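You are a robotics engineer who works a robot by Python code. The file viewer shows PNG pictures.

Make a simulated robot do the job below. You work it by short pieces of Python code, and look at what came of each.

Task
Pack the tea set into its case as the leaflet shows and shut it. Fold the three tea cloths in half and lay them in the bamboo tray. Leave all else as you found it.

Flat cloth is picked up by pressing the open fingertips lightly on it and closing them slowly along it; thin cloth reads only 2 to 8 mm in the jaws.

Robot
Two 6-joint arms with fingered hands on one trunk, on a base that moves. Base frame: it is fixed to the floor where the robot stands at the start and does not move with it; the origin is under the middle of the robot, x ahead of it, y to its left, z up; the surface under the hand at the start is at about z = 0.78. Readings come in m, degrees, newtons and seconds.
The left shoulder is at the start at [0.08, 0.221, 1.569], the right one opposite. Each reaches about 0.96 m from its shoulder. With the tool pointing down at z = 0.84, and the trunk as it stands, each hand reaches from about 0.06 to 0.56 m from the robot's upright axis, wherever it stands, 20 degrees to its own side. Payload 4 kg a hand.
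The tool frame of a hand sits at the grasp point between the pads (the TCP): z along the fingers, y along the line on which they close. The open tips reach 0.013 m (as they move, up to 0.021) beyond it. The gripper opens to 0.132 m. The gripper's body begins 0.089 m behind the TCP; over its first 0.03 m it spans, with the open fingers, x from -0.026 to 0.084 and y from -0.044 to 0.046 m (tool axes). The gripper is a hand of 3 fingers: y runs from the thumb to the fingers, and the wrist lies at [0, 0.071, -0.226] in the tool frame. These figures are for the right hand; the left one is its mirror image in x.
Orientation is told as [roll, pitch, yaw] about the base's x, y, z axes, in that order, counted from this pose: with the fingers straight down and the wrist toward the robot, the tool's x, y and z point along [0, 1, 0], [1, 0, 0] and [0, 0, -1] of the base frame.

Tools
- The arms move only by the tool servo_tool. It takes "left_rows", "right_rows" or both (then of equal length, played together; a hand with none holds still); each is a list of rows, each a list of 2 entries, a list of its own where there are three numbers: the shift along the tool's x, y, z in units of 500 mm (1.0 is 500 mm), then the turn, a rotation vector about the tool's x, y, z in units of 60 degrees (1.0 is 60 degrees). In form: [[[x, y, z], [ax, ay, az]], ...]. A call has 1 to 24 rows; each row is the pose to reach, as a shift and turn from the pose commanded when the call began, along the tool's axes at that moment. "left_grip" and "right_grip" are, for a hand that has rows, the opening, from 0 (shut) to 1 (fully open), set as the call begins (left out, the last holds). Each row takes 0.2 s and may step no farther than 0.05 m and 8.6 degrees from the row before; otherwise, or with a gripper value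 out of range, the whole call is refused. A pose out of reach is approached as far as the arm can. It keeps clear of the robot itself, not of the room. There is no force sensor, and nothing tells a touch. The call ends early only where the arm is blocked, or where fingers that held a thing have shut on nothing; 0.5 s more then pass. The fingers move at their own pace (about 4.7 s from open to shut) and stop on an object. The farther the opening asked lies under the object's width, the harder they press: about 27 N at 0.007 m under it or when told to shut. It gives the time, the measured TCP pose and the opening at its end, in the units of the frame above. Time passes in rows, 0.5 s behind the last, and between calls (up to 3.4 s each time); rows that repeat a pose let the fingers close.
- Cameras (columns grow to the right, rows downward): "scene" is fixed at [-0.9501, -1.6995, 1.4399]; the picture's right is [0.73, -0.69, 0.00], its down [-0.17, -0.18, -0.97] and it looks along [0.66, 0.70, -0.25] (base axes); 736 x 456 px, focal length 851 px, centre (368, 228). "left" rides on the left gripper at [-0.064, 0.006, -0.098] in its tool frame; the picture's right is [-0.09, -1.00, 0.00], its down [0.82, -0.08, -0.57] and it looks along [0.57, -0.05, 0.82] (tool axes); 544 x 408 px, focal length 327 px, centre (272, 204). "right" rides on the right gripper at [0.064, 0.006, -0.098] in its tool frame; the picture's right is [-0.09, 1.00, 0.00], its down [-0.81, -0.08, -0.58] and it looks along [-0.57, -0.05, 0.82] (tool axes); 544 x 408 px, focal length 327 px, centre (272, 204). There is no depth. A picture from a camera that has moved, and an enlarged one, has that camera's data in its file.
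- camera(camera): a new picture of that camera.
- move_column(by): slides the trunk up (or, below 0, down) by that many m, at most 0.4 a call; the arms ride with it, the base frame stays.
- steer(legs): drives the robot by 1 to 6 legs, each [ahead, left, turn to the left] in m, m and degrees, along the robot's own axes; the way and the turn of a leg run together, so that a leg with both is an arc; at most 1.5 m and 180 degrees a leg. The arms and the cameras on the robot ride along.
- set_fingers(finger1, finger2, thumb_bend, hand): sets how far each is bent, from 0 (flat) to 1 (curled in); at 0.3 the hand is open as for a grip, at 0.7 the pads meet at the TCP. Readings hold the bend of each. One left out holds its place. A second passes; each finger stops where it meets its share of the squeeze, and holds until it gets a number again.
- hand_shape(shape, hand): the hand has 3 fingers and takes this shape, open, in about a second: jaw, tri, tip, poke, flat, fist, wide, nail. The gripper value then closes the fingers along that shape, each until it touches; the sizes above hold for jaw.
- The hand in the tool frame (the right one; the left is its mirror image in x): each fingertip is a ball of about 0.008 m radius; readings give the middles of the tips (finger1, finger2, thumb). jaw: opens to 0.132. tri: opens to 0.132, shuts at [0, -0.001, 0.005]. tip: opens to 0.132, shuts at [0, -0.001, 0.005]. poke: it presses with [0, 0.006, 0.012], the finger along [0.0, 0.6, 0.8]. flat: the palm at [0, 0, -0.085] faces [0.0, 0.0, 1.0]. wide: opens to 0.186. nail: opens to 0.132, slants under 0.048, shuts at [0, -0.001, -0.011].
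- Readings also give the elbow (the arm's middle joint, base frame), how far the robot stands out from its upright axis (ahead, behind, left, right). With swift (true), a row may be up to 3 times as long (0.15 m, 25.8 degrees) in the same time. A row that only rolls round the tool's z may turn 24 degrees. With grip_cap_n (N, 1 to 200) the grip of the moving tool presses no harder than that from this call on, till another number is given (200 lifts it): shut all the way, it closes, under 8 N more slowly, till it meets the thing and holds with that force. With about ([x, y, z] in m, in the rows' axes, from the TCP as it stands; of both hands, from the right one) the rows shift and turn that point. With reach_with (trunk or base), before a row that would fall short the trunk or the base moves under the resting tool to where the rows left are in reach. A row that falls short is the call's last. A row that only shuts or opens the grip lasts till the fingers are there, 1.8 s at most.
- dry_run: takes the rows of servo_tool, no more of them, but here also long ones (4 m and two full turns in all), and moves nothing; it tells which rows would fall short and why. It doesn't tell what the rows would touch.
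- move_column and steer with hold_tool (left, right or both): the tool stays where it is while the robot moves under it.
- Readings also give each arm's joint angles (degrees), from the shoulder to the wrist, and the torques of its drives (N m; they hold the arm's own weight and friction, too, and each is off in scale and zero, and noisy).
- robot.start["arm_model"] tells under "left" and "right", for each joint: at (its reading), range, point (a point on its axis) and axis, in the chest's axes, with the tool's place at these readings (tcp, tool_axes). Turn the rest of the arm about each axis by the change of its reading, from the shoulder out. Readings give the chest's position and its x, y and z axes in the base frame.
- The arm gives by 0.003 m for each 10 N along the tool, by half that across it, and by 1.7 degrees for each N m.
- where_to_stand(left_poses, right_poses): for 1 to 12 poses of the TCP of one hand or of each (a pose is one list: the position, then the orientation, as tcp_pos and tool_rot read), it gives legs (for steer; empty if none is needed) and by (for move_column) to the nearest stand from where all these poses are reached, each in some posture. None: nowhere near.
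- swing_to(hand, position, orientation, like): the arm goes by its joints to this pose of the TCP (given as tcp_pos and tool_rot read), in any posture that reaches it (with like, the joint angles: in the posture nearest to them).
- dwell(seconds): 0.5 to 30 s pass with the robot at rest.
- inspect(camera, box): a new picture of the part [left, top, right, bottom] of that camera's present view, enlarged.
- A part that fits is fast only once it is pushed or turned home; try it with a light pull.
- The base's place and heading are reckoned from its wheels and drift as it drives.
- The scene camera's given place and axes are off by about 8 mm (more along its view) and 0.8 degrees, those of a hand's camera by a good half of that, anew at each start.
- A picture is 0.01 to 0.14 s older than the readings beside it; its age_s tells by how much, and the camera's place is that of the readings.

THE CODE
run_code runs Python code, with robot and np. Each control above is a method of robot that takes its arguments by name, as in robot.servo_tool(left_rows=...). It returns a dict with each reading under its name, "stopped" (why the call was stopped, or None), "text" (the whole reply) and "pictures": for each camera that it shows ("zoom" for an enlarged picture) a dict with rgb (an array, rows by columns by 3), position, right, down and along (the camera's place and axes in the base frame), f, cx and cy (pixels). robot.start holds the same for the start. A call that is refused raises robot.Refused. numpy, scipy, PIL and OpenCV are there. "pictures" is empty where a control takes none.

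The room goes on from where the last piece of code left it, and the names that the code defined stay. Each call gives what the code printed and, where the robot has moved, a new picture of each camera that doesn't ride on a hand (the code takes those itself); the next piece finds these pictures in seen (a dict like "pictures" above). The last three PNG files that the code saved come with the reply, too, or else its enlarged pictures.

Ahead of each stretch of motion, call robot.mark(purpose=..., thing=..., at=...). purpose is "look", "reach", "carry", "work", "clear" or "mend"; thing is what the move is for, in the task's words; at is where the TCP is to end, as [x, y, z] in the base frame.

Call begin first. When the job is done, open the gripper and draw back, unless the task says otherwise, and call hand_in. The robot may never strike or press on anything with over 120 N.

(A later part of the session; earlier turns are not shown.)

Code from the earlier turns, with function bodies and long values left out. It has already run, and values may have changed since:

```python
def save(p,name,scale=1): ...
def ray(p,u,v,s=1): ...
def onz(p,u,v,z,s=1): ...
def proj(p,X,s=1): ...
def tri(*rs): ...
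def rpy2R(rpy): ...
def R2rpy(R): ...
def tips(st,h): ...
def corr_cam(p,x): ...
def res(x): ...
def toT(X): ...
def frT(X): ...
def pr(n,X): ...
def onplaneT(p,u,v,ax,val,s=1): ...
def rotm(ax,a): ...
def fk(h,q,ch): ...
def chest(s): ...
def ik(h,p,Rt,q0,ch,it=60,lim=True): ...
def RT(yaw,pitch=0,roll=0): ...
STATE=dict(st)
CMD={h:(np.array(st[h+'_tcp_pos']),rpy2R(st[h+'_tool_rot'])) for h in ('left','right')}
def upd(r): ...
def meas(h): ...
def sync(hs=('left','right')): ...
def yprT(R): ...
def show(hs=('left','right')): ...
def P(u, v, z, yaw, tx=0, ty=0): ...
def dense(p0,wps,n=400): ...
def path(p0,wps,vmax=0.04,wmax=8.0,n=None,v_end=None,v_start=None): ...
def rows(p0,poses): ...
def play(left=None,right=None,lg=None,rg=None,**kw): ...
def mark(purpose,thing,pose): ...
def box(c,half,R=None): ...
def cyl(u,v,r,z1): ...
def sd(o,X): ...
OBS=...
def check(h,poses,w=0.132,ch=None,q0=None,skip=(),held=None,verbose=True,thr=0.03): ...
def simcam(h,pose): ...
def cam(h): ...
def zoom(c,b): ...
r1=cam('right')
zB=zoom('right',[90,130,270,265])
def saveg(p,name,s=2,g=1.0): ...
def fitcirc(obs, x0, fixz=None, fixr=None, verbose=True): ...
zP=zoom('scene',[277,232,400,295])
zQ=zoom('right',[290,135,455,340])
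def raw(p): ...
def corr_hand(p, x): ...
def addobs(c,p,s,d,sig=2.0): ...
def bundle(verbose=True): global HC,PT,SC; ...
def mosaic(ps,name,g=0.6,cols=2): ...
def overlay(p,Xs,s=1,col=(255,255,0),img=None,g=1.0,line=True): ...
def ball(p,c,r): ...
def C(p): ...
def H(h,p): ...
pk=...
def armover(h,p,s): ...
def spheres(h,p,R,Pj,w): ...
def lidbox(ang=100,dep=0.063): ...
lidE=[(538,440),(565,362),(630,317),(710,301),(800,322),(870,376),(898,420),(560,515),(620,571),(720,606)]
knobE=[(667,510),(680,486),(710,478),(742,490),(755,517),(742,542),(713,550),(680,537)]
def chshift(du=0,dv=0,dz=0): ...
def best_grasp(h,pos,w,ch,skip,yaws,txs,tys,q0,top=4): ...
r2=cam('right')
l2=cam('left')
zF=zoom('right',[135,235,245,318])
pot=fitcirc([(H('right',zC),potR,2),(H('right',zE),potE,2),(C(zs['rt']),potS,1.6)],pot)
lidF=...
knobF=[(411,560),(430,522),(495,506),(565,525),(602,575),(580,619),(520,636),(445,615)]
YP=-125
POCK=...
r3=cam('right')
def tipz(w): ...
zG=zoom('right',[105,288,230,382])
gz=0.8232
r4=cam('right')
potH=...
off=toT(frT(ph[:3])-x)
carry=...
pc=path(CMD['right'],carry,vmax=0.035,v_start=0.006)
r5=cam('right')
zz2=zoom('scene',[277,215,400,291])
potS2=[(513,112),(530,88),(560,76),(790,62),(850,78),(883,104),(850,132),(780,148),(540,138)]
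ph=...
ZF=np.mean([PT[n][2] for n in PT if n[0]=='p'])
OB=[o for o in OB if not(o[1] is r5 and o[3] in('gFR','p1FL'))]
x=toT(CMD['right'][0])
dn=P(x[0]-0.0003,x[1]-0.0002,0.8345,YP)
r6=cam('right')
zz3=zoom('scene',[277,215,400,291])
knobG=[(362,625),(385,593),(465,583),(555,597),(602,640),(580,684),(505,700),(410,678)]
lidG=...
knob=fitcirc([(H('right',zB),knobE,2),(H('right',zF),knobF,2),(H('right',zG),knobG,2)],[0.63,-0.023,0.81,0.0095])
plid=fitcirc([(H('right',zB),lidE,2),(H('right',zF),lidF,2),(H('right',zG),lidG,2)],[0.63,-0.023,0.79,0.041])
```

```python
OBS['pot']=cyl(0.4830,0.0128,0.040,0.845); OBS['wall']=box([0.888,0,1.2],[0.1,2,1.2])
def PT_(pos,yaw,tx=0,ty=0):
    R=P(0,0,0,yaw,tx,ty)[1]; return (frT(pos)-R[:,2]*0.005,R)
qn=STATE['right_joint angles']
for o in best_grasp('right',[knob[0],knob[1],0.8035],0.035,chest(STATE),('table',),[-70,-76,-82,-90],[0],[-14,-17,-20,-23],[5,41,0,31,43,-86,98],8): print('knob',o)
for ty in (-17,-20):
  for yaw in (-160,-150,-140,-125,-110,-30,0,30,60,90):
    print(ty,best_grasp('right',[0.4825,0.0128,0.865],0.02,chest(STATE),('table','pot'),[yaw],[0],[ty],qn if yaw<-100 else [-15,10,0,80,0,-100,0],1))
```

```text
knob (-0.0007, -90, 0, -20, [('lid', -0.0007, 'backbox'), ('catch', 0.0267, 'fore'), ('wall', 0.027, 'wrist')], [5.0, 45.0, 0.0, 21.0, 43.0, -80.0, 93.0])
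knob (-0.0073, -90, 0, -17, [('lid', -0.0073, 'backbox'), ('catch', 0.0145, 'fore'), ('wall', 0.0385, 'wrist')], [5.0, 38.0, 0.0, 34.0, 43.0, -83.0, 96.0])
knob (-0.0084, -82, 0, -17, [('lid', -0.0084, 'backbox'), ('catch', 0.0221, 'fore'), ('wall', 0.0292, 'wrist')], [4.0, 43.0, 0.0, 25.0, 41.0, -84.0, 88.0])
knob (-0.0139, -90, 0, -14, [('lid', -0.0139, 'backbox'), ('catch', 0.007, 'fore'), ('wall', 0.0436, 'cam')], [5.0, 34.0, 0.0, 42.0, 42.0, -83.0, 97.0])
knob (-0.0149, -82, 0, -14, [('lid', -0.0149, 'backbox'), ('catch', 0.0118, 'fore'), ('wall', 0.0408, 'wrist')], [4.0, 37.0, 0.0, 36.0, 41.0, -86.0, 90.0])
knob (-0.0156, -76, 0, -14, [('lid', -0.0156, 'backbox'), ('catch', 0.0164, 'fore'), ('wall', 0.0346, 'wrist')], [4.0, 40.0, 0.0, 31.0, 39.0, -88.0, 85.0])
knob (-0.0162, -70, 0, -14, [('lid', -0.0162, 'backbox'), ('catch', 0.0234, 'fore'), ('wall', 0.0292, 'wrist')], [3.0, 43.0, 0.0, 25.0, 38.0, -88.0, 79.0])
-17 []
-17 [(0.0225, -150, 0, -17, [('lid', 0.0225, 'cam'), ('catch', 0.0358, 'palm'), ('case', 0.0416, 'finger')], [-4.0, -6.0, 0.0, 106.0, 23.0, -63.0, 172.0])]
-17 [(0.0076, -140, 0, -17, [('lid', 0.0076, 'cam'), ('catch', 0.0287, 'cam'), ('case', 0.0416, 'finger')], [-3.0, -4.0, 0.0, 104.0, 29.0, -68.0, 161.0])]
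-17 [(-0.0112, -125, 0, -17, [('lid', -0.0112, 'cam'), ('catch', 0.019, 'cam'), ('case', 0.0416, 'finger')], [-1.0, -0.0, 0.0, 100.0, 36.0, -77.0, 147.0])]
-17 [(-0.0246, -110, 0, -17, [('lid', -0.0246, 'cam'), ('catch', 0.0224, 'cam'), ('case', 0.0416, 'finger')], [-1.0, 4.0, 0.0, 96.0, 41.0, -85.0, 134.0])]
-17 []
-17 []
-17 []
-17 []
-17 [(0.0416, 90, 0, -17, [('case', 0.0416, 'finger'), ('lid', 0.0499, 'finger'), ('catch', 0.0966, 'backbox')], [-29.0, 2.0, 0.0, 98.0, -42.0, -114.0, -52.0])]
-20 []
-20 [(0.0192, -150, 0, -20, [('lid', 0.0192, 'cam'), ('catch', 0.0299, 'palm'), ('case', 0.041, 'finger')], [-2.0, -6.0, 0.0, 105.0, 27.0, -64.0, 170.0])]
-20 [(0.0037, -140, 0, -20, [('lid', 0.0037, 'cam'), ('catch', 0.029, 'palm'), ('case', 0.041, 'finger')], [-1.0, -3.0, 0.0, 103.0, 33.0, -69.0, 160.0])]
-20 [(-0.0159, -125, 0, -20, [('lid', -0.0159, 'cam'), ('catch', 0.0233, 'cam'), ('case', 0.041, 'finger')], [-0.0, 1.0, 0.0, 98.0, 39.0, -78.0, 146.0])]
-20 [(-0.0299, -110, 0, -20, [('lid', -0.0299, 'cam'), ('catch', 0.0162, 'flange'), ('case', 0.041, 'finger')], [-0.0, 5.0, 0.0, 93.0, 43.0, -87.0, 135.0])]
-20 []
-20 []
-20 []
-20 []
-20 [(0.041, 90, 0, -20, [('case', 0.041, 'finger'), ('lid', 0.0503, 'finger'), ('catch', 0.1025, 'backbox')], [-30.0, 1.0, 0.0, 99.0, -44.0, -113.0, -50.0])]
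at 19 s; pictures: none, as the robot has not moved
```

```python
for p_,uv in ((r1,(338,0)),(r1,(250,180)),(r1,(165,335)),(r2,(250,4)),(r2,(165,185)),(r2,(70,385)),(r3,(147,3)),(r3,(3,210))):
    print(toT(onz(H('right',p_),*uv,0.78,2)))
x=toT(CMD['right'][0])
up=[P(x[0]-0.002,x[1]-0.002,0.87,YP),P(0.485,-0.015,0.97,-118),P(0.55,-0.03,1.048,-108,0,-3),P(0.635,-0.03,1.045,-100,0,-7),P(0.668,-0.03,1.0,-95,0,-8)]
pu=path(CMD['right'],up,vmax=0.04)
check('right',pu[:6],w=0.10,skip=('pot',)); check('right',pu[6:],w=0.09); check('right',pu[-1:],w=0.132)
for z,u,t in ((0.95,0.668,9),(0.90,0.667,11),(0.87,0.662,13),(0.84,0.650,17),(0.82,0.640,19.5),(0.8082,0.6325,20.5)):
    check('right',[P(u,-0.024,z,-93,0,-t)],w=0.04,q0=[5,41,0,31,43,-86,98],skip=('table',))
print(robot.dry_run(right_rows=rows(CMD['right'],pu))['text'])
```

```text
[ 0.7929 -0.1957  0.78  ]
[ 0.7878 -0.0894  0.78  ]
[0.7865 0.0357 0.78  ]
[ 0.791 -0.203  0.78 ]
[ 0.7898 -0.1309  0.78  ]
[ 0.7884 -0.0199  0.78  ]
[ 0.7906 -0.1587  0.78  ]
[ 0.7904 -0.0959  0.78  ]
right 6 rows, ik err 0.0 qmin [ -11.   -6.    0.  105.   20. -100.  142.] qmax [ -0.   6.   0. 122.  32. -64. 148.] qend [  -0.    6.    0.  122.   32. -100.  142.] 
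   {'lid': (0.0164, 'cam', 0), 'case': (0.0254, 'thumb', 0), 'catch': (0.0206, 'cam', 2)}
right 6 rows, ik err 0.0001 qmin [   2.   13.    0.   77.   36. -106.  119.] qmax [   6.   32.    0.  117.   42. -102.  140.] qend [   6.   32.    0.   77.   42. -102.  119.] 
   {'wall': (0.0178, 'cam', 5), 'lid': (0.0061, 'finger', 5), 'catch': (0.016, 'finger', 1)}
right 1 rows, ik err 0.0 qmin [   6.   32.    0.   77.   42. -102.  119.] qmax [   6.   32.    0.   77.   42. -102.  119.] qend [   6.   32.    0.   77.   42. -102.  119.] 
   {'wall': (0.0178, 'cam', 0), 'lid': (0.0046, 'finger', 0)}
right 1 rows, ik err 0.0001 qmin [  5.  32.   0.  69.  41. -97. 113.] qmax [  5.  32.   0.  69.  41. -97. 113.] qend [  5.  32.   0.  69.  41. -97. 113.] 
   {'wall': (0.0156, 'cam', 0), 'lid': (0.0106, 'finger', 0)}
right 1 rows, ik err 0.0 qmin [  6.  33.   0.  58.  41. -92. 108.] qmax [  6.  33.   0.  58.  41. -92. 108.] qend [  6.  33.   0.  58.  41. -92. 108.] 
   {'wall': (0.0132, 'cam', 0), 'lid': (0.0191, 'finger', 0)}
right 1 rows, ik err 0.0 qmin [  6.  35.   0.  51.  42. -89. 105.] qmax [  6.  35.   0.  51.  42. -89. 105.] qend [  6.  35.   0.  51.  42. -89. 105.] 
   {'wall': (0.0148, 'cam', 0), 'lid': (0.0048, 'backbox', 0)}
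right 1 rows, ik err 0.0001 qmin [  6.  38.   0.  39.  43. -85. 102.] qmax [  6.  38.   0.  39.  43. -85. 102.] qend [  6.  38.   0.  39.  43. -85. 102.] 
   {'wall': (0.0205, 'cam', 0), 'lid': (0.0051, 'backbox', 0)}
right 1 rows, ik err 0.0 qmin [  6.  42.   0.  28.  44. -82.  98.] qmax [  6.  42.   0.  28.  44. -82.  98.] qend [  6.  42.   0.  28.  44. -82.  98.] 
   {'wall': (0.0244, 'wrist', 0), 'lid': (0.004, 'backbox', 0)}
right 1 rows, ik err 0.0001 qmin [  6.  44.   0.  22.  44. -80.  96.] qmax [  6.  44.   0.  22.  44. -80.  96.] qend [  6.  44.   0.  22.  44. -80.  96.] 
   {'wall': (0.0282, 'wrist', 0), 'lid': (0.0008, 'backbox', 0), 'catch': (0.0257, 'fore', 0)}
every row is in reach
right fingertips at the last pose, as now bent (base frame): [[0.632, -0.249, 0.994], [0.61, -0.24, 0.997], [0.652, -0.161, 0.997]]
at 19 s; pictures: scene
```

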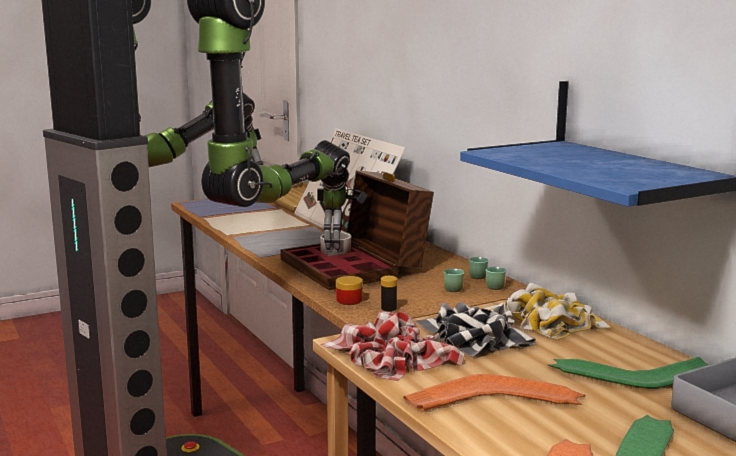

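```python
OBS['wall']=box([0.89,0,1.2],[0.1,2,1.2])
up=[P(x[0]-0.002,x[1]-0.002,0.87,YP),P(0.485,-0.015,0.97,-118),P(0.55,-0.03,1.048,-108,0,-3),P(0.635,-0.03,1.048,-100,0,-6),P(0.672,-0.03,1.015,-95,0,-7)]
mark('clear','teapot',up[0])
r=play(right=[CMD['right']],rg=0.76); show(['right'])
pu=path(CMD['right'],up,vmax=0.04,v_start=0.008)
mark('reach','teapot lid',PT_([knob[0],knob[1],0.8035],-93,0,-20))
r=play(right=pu); show(['right'])
r=upd(robot.hand_shape(shape='tip',hand='right')); print(STATE['right_fingertips'],STATE['right_width'],STATE['right_bend'])
r7=cam('right'); saveg(r7,'r7.png',2,0.75)
zz3=zoom('scene',[277,215,400,291]); saveg(zz3,'zz3.png',1.5,0.7)
zz4=zoom('scene',[340,110,480,200]); saveg(zz4,'zz4.png',1.5,0.7)
```

```text
right T [0.4835 0.016  0.8339] ypr [-125.1   -0.1    0.1] w 0.1001 q [-11.2, -6.1, 0.0, 102.1, 20.5, -61.3, 146.9] cmd-meas mm [-0.6 -0.1  0.6]
t 20.4 stopped None chest [0.0021, 0.0001, 1.4389]
right T [ 0.6725 -0.0304  1.0156] ypr [-95.    0.   -6.9] w 0.1004 q [5.9, 32.4, 0.0, 80.6, 41.6, -103.4, 120.1] cmd-meas mm [-0.5  0.4 -0.6]
t 23.6 stopped None chest [0.0036, -0.0002, 1.4389]
[[0.012, 0.0735, 0.0044], [-0.012, 0.0739, 0.0049], [0.0007, -0.0742, 0.0034]] 0.1314 [0.3, 0.3, 0.3]
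at 24 s; pictures: scene, r7.png, zz3.png, zz4.png
```

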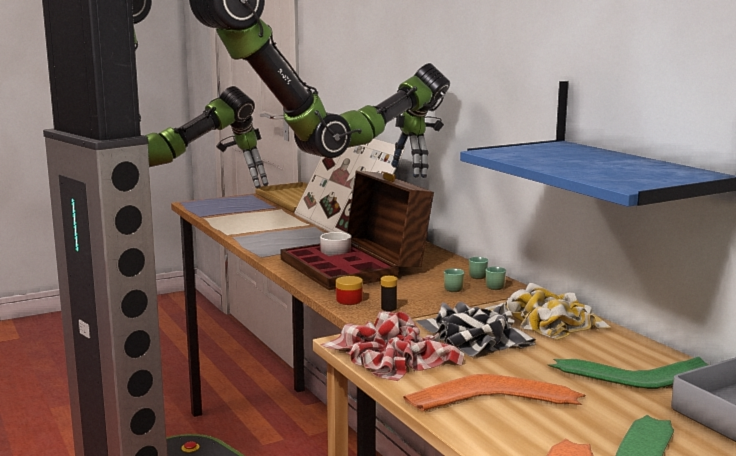

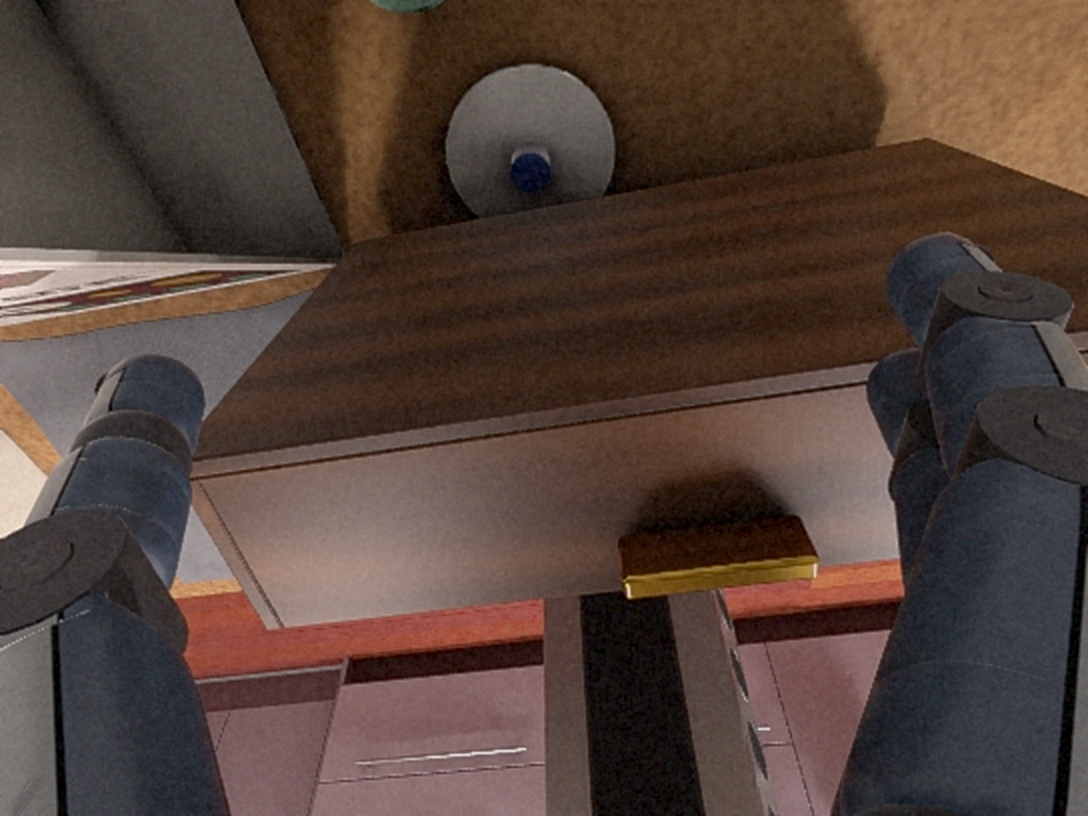

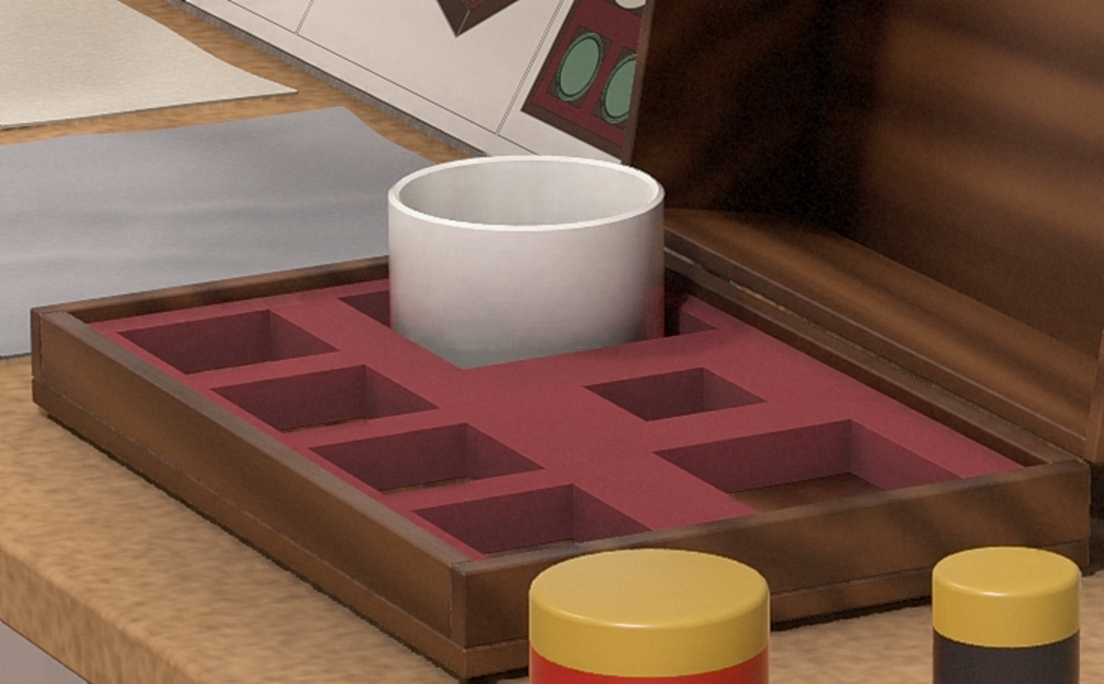

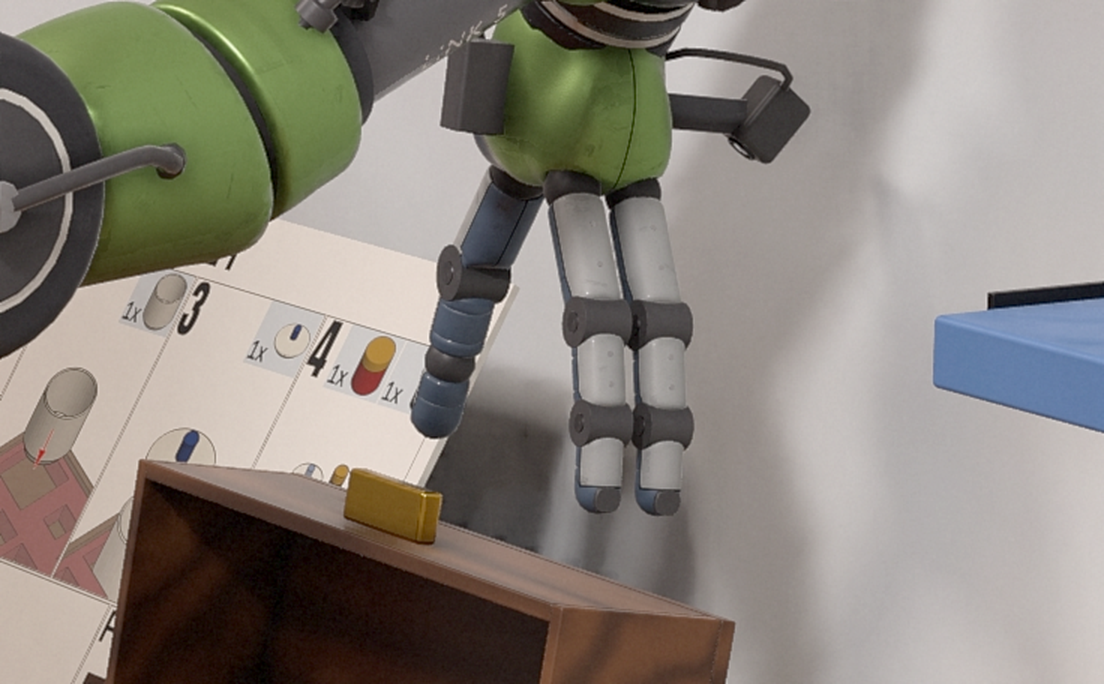

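```python
zK=zoom('right',[205,20,325,110])
sync(['right'])
pd=path(CMD['right'],[P(0.671,-0.027,0.95,-92,0,-9),P(0.668,-0.024,0.90,-90,0,-11),P(0.663,-0.023,0.868,-90,0,-14),P(0.652,-0.023,0.842,-90,0,-18)],vmax=0.016,v_end=0.006)
check('right',pd,w=0.09,skip=('table',))
r=play(right=pd,rg=0.32); show(['right']); print(STATE['right_fingertips'],STATE['right_bend'])
saveg(zK,'zK.png',2,0.6)
r8=cam('right'); saveg(r8,'r8.png',2,0.6)
```

```text
right 12 rows, ik err 0.0 qmin [   5.   33.    0.   34.   41. -102.   99.] qmax [  6.  41.   0.  77.  42. -86. 118.] qend [  6.  41.   0.  34.  42. -86.  99.] 
   {'wall': (0.0132, 'cam', 8), 'lid': (0.0081, 'backbox', 9)}
right T [ 0.6517 -0.0223  0.8423] ypr [-89.8   0.2 -17.8] w 0.0418 q [5.4, 39.6, 0.0, 37.1, 42.5, -87.3, 99.6] cmd-meas mm [ 0.3 -0.7 -0.3]
t 28.3 stopped None chest [0.0035, -0.0002, 1.4389]
[[0.0124, 0.0287, 0.0041], [-0.0121, 0.0289, 0.0049], [0.0003, -0.0299, 0.0047]] [0.57, 0.57, 0.57]
at 28 s; pictures: scene, zK.png, r8.png
```

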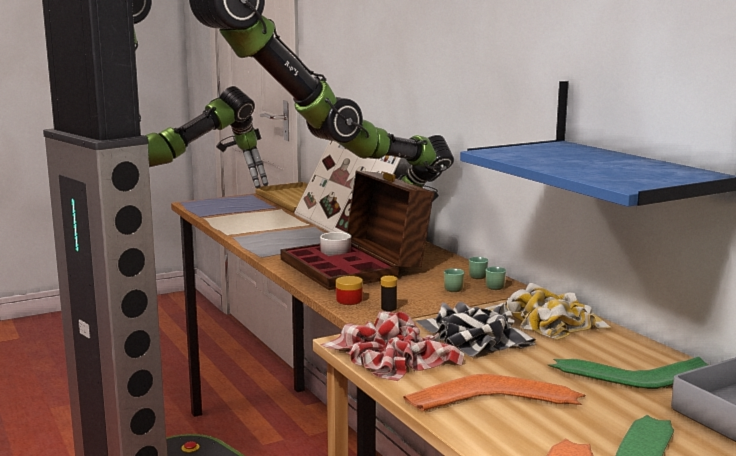

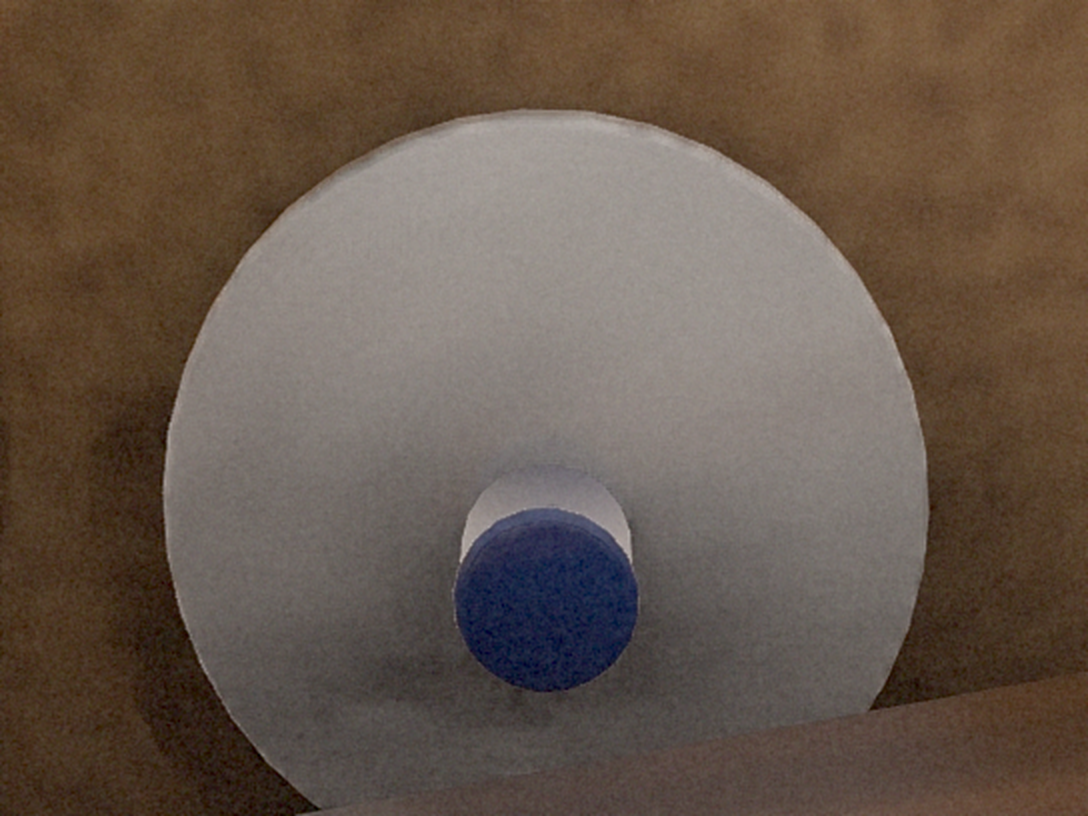

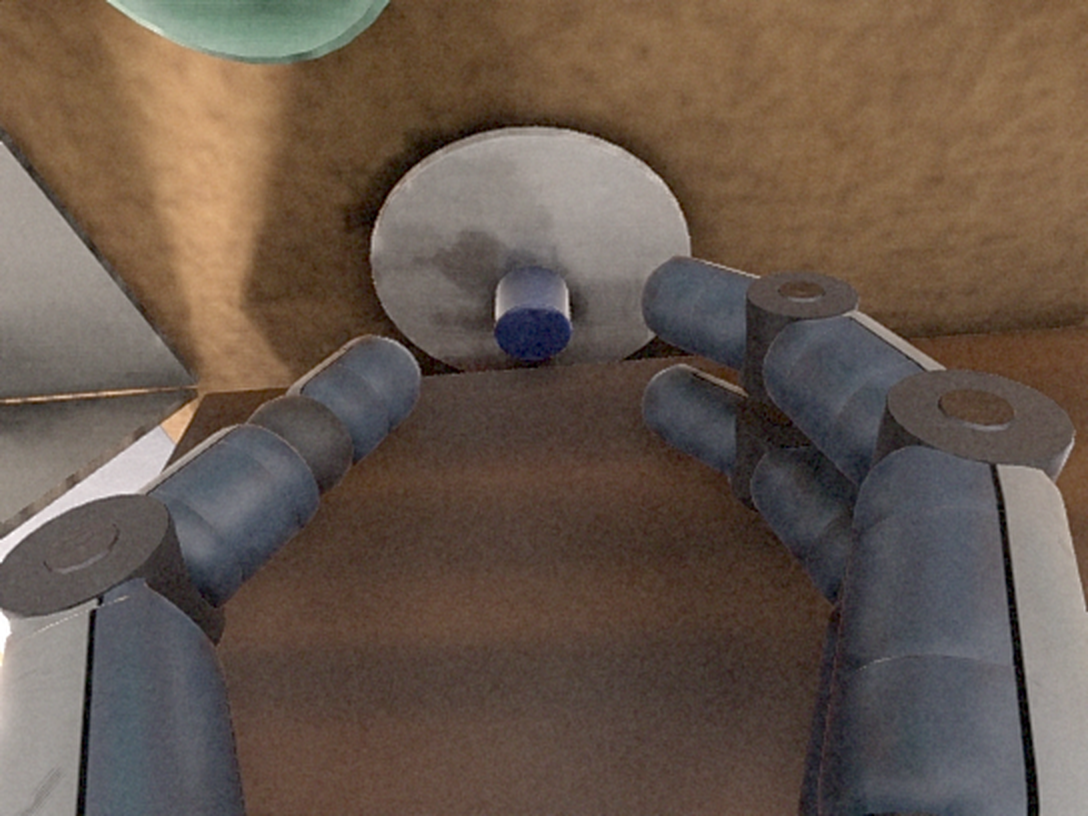

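```python
zM=zoom('right',[175,55,355,190]); saveg(zM,'zM.png',2,0.6)
knobK=[(455,600),(478,541),(547,513),(615,541),(638,600),(612,665),(547,691),(481,665)]
lidK=[(164,490),(215,300),(350,168),(547,117),(740,170),(875,305),(928,490),(900,655),(200,660),(290,785)]
```

```text
at 28 s; pictures: zM.png
```

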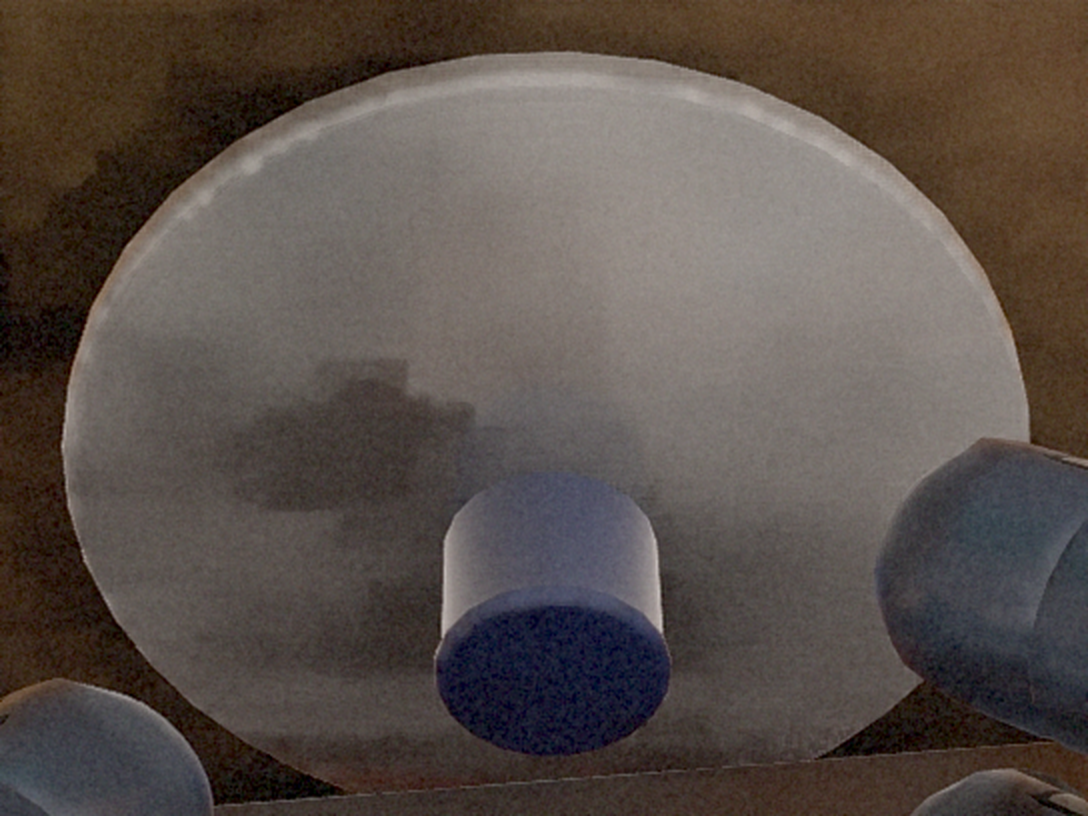

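```python
knobM=[(434,665),(468,615),(552,593),(635,615),(671,665),(640,727),(555,755),(470,728)]
lidM=[(62,440),(110,290),(270,140),(545,68),(820,140),(980,280),(1029,420),(110,610),(230,735),(880,715)]
Hh=lambda p:H('right',p)
knob=fitcirc([(Hh(zK),knobK,2),(Hh(zM),knobM,2),(Hh(zF),knobF,2),(Hh(zG),knobG,2)],knob)
fitcirc([(Hh(zK),knobK,2),(Hh(zM),knobM,2)],knob)
plid=fitcirc([(Hh(zK),lidK,2),(Hh(zM),lidM,2),(Hh(zF),lidF,2),(Hh(zG),lidG,2)],plid)
print('foot',onplaneT(Hh(zM),550,473,0,knob[0]+0.0093,2), onplaneT(Hh(zK),547,464,0,knob[0]+0.0093,2))
print('rim low',onplaneT(Hh(zM),550,52,0,plid[0]+plid[3],2),'rim top',onplaneT(Hh(zM),550,82,0,plid[0]+plid[3]-0.001,2))
print('case lid back bottom edge',toT(onz(Hh(r8),206,393,0.8016,2)),toT(onz(Hh(r8),1000,330,0.8016,2)),toT(onz(Hh(r7),352,243,0.8016,2)),toT(onz(Hh(r7),923,138,0.8016,2)))
```

```text
[ 0.6296 -0.0221  0.8081  0.0094] rms mm 0.38
[ 0.629  -0.0221  0.8071  0.0094] rms mm 0.41
[ 0.6298 -0.0222  0.7893  0.0409] rms mm 0.41
foot [ 0.6389 -0.0224  0.794 ] [ 0.6389 -0.0246  0.7958]
rim low [ 0.6707 -0.0257  0.7869] rim top [ 0.6697 -0.0255  0.789 ]
case lid back bottom edge [0.6102 0.0721 0.8016] [ 0.6107 -0.1431  0.8016] [0.6083 0.0741 0.8016] [ 0.6093 -0.2039  0.8016]
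at 28 s; pictures: none, as the robot has not moved
```

```python
sync(['right'])
def PT_(pos,yaw,tx=0,ty=0):
    R=P(0,0,0,yaw,tx,ty)[1]; return (frT(pos)-R[:,2]*0.0045,R)
gk=PT_([0.6315,-0.0200,0.8042],-90,0,-20)
pd=path(CMD['right'],[PT_([0.639,-0.0205,0.822],-90,0,-19.5),gk],vmax=0.008,v_end=0.003)
check('right',pd,w=0.042,skip=('table',))
print(robot.dry_run(right_rows=rows(CMD['right'],pd))['text'])
r=play(right=pd); show(['right']); print(toT(tips(STATE,'right')))
r9=cam('right'); saveg(r9,'r9.png',2,0.6)
```

```text
right 6 rows, ik err 0.0002 qmin [  5.  41.   0.  19.  43. -86.  93.] qmax [  5.  45.   0.  33.  44. -80.  98.] qend [  5.  45.   0.  19.  44. -80.  93.] 
   {'wall': (0.0191, 'wrist', 0), 'lid': (0.0007, 'backbox', 5), 'catch': (0.0273, 'fore', 5)}
every row is in reach
right fingertips at the last pose, as now bent (base frame): [[0.608, -0.213, 0.8], [0.586, -0.207, 0.808], [0.613, -0.154, 0.805]]
right T [ 0.6341 -0.02    0.8103] ypr [-90.1  -0.2 -20. ] w 0.0418 q [4.9, 42.6, 0.0, 25.1, 43.1, -81.9, 95.6] cmd-meas mm [-1.   0.  -1.9]
t 30.0 stopped None chest [0.0027, -0.0, 1.439]
[[ 0.6443 -0.0488  0.8023]
 [ 0.621  -0.0489  0.8099]
 [ 0.6328  0.0099  0.8057]]
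at 30 s; pictures: scene, r9.png
```

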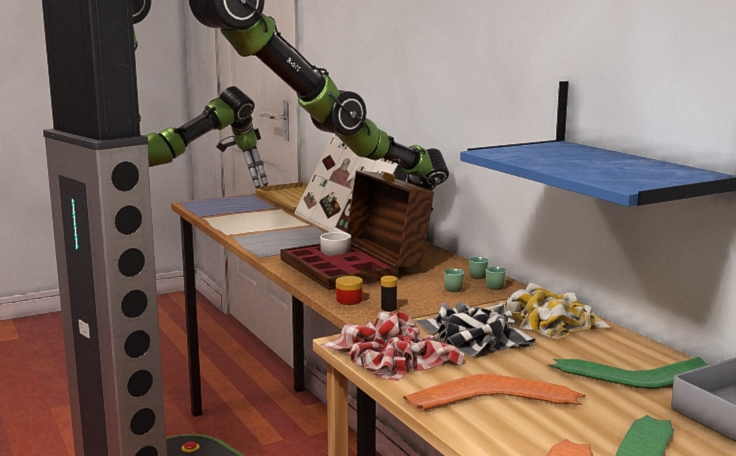

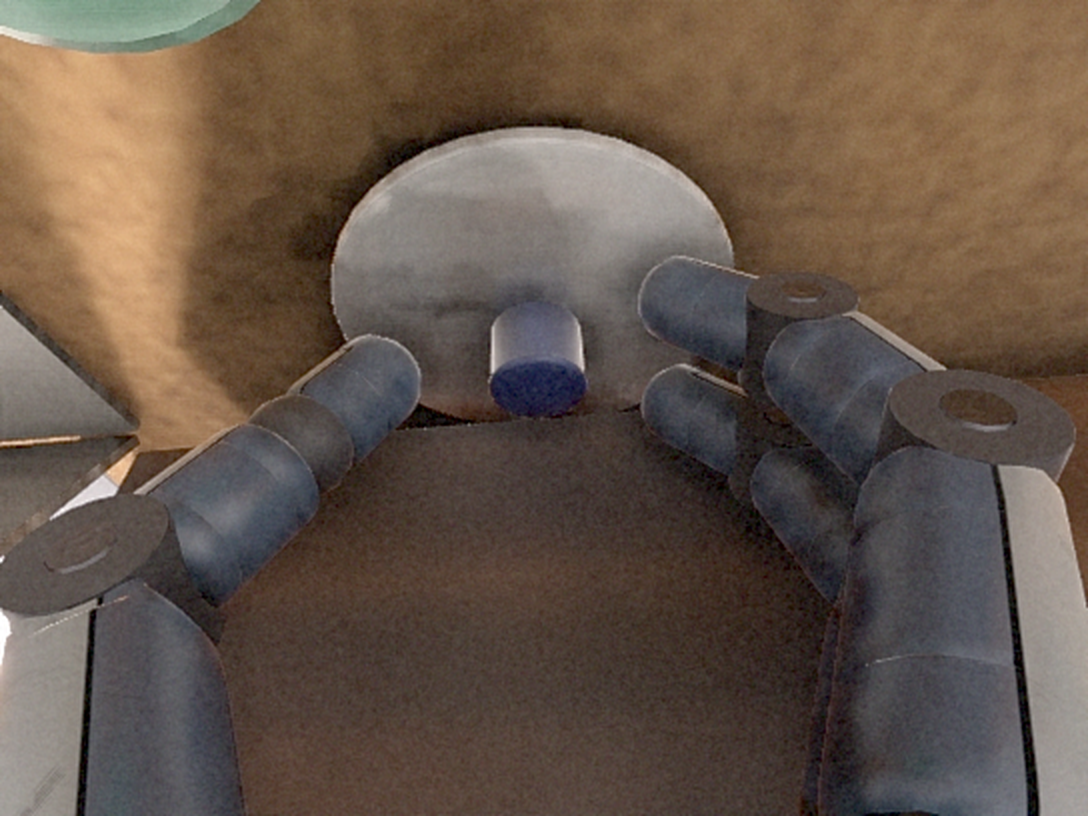

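```python
p,R=CMD['right']; g2=(p+frT([-0.0012,0,-0.0022]),R)
r=play(right=[g2]*6,rg=0.0,grip_cap_n=8); show(['right']); print(toT(tips(STATE,'right')),STATE['right_bend'])
r10=cam('right'); saveg(r10,'r10.png',2,0.6)
```

```text
right T [ 0.6342 -0.0198  0.8092] ypr [-90.1  -0.6 -19.9] w 0.0216 q [4.7, 43.0, 0.0, 24.3, 42.8, -81.3, 95.5] cmd-meas mm [-2.4 -0.2 -3. ]
t 31.7 stopped None chest [0.0022, 0.0001, 1.4389]
[[ 0.6444 -0.0481  0.8014]
 [ 0.6214 -0.0336  0.8094]
 [ 0.6334 -0.0049  0.8062]] [0.58, 0.66, 0.66]
at 32 s; pictures: scene, r10.png
```

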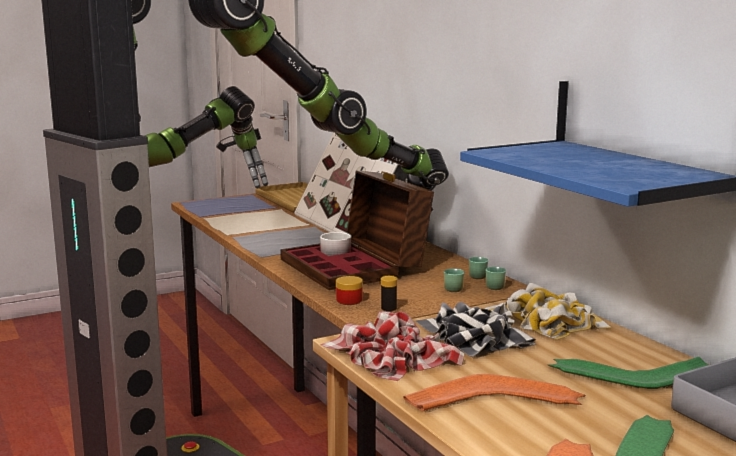

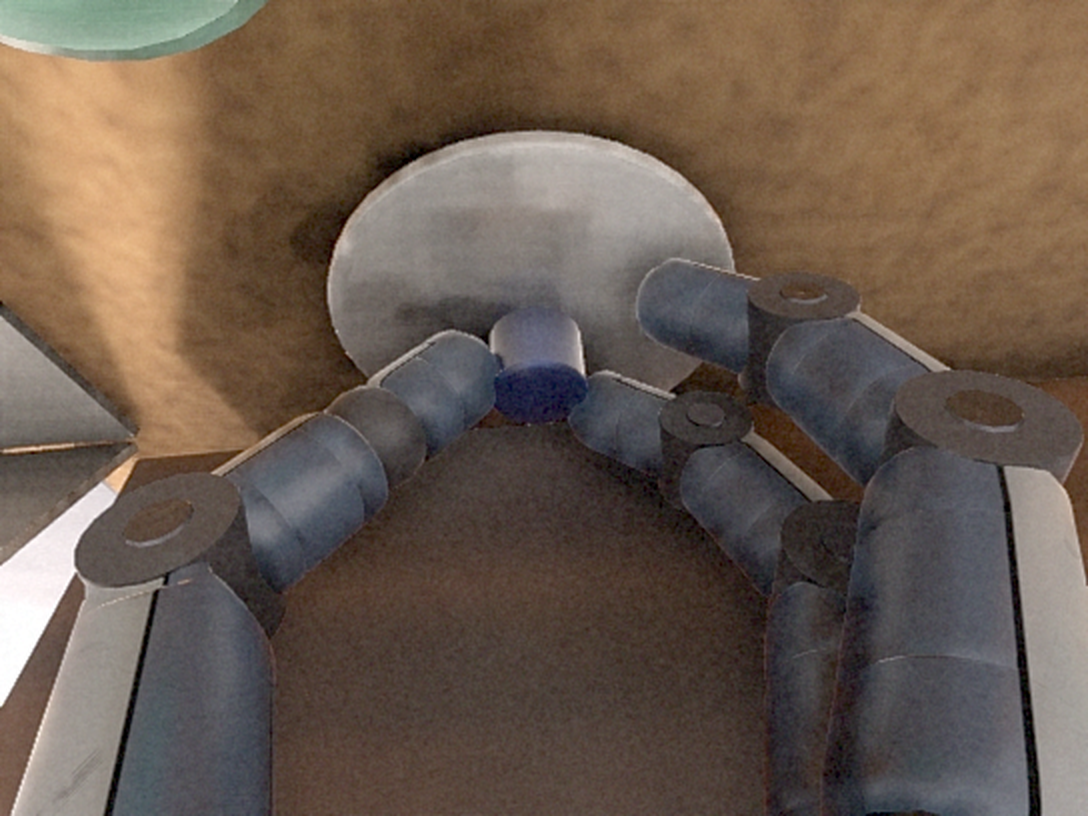

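```python
p,R=CMD['right']; g3=(p+frT([0.002,0,0.0052]),R)
mark('carry','teapot lid',P(0.4825,0.0128,0.863,-145,0,-20))
r=play(right=[(p+frT([0.001,0,0.003]),R)]+[g3]*4); show(['right']); print(toT(tips(STATE,'right')),STATE['right_bend'])
r11=cam('right'); saveg(r11,'r11.png',2,0.6)
```

```text
right T [ 0.6348 -0.0197  0.8111] ypr [-90.   -0.1 -20. ] w 0.0176 q [4.9, 42.5, 0.0, 25.6, 43.1, -82.2, 95.8] cmd-meas mm [-1.  -0.3  0.3]
t 32.8 stopped None chest [0.0035, -0.0002, 1.4388]
[[ 0.6452 -0.0433  0.8027]
 [ 0.6214 -0.035   0.8091]
 [ 0.6336 -0.0067  0.8086]] [0.61, 0.66, 0.66]
at 33 s; pictures: scene, r11.png
```

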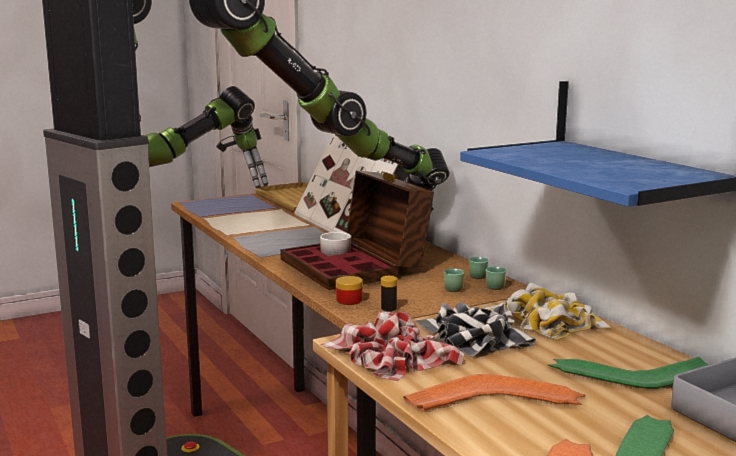

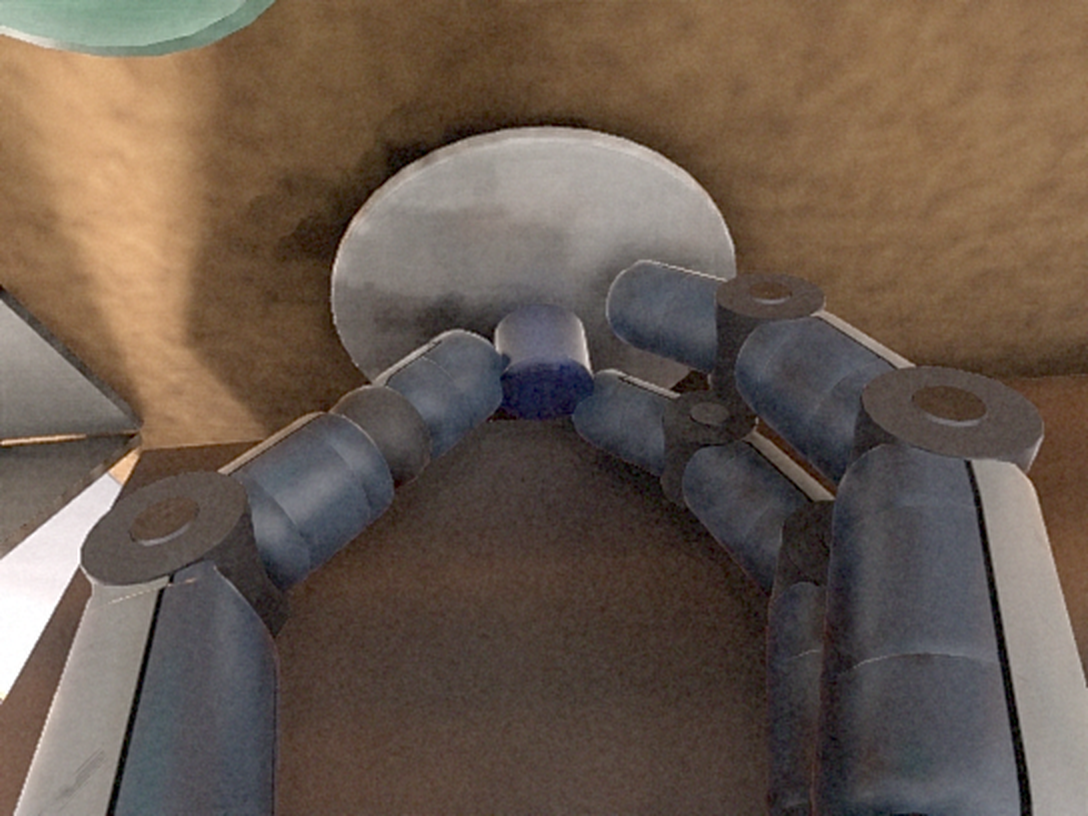

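```python
sync(['right'])
pd=path(CMD['right'],[P(0.640,-0.026,0.816,-90,0,-20),P(0.652,-0.06,0.823,-92,0,-19.5)],vmax=0.010,v_start=0.003,v_end=0.005)
check('right',pd,w=0.02,skip=('table',))
r=play(right=pd); show(['right']); print(toT(tips(STATE,'right')),STATE['right_bend'])
r12=cam('right'); saveg(r12,'r12.png',2,0.6)
```

```text
right 6 rows, ik err 0.0001 qmin [  5.  45.   0.  19.  43. -83.  93.] qmax [  9.  46.   0.  22.  43. -80.  93.] qend [  9.  45.   0.  22.  43. -83.  93.] 
   {'wall': (0.0131, 'wrist', 5), 'lid': (0.0047, 'backbox', 0)}
right T [ 0.652  -0.0602  0.8232] ypr [-92.   -0.1 -19.7] w 0.0158 q [9.2, 42.7, 0.0, 27.5, 42.3, -85.0, 95.3] cmd-meas mm [ 0.   0.2 -0.2]
t 35.3 stopped None chest [0.0041, -0.0005, 1.4389]
[[ 0.6618 -0.0804  0.8148]
 [ 0.6381 -0.0751  0.8211]
 [ 0.6515 -0.0471  0.8194]] [0.63, 0.65, 0.67]
at 35 s; pictures: scene, r12.png
```

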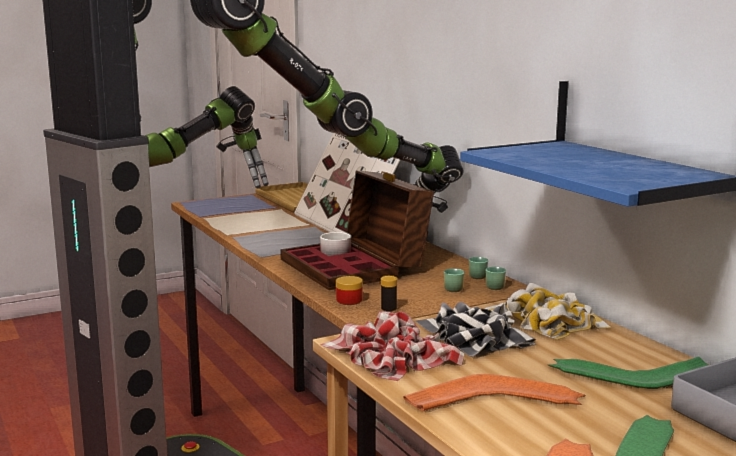

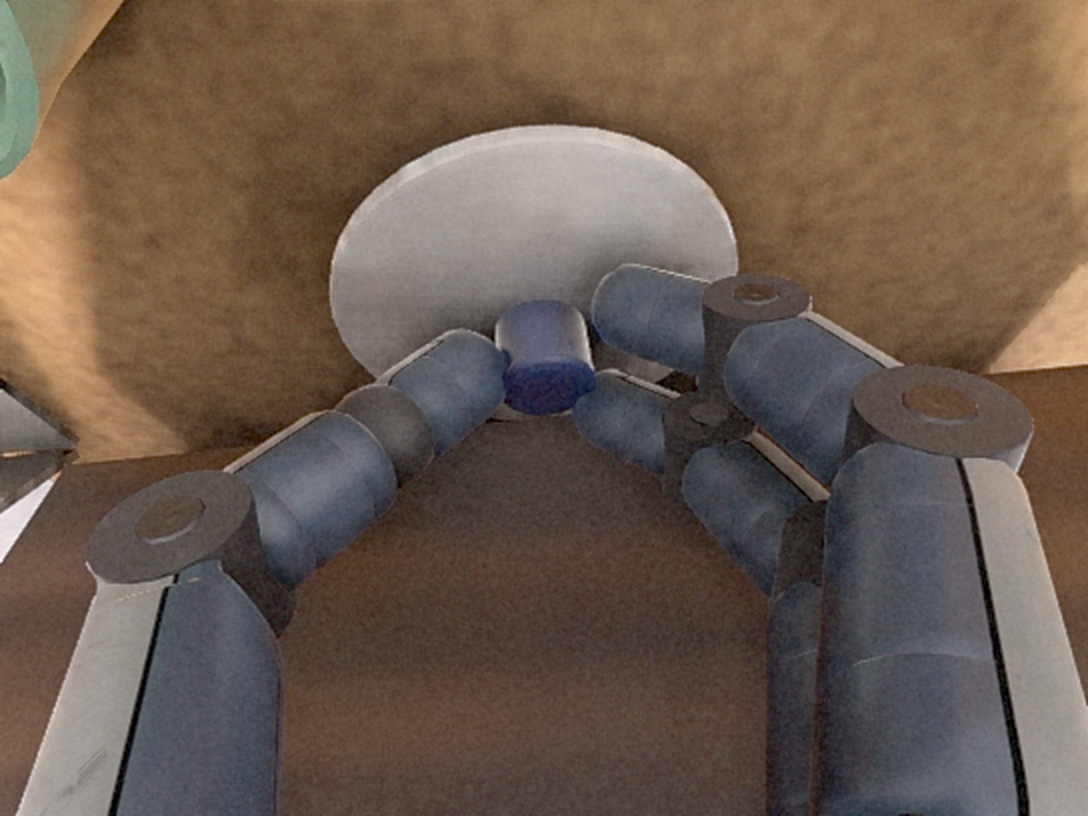

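```python
zN=zoom('right',[155,50,385,222])
pd=path(CMD['right'],[P(0.657,-0.12,0.826,-98,0,-19),P(0.668,-0.205,0.828,-110,0,-19)],vmax=0.02,v_start=0.005,v_end=0.006)
check('right',pd,w=0.02,skip=('table',))
r=play(right=pd); show(['right']); print(toT(tips(STATE,'right')),STATE['right_bend'])
zO=zoom('right',[155,50,385,222]); saveg(zN,'zN.png',2,0.6); saveg(zO,'zO.png',2,0.7)
zz5=zoom('scene',[405,225,480,272]); saveg(zz5,'zz5.png',1.6,0.8)
```

```text
right 9 rows, ik err 0.0001 qmin [ 10.  39.   0.  26.  42. -87.  94.] qmax [ 25.  43.   0.  34.  43. -84.  98.] qend [ 25.  41.   0.  32.  43. -85.  98.] 
   {'wall': (0.0093, 'cam', 8), 'lid': (0.0157, 'backbox', 0)}
right T [ 0.6666 -0.2054  0.8282] ypr [-109.7    0.   -19.3] w 0.0166 q [25.2, 39.2, 0.0, 35.0, 42.6, -86.6, 99.0] cmd-meas mm [ 1.4  0.4 -0.2]
t 38.2 stopped None chest [0.0035, -0.0011, 1.4389]
[[ 0.6699 -0.2276  0.8198]
 [ 0.6494 -0.2159  0.8279]
 [ 0.6699 -0.1913  0.8243]] [0.63, 0.66, 0.67]
at 38 s; pictures: scene, zN.png, zO.png, zz5.png
```

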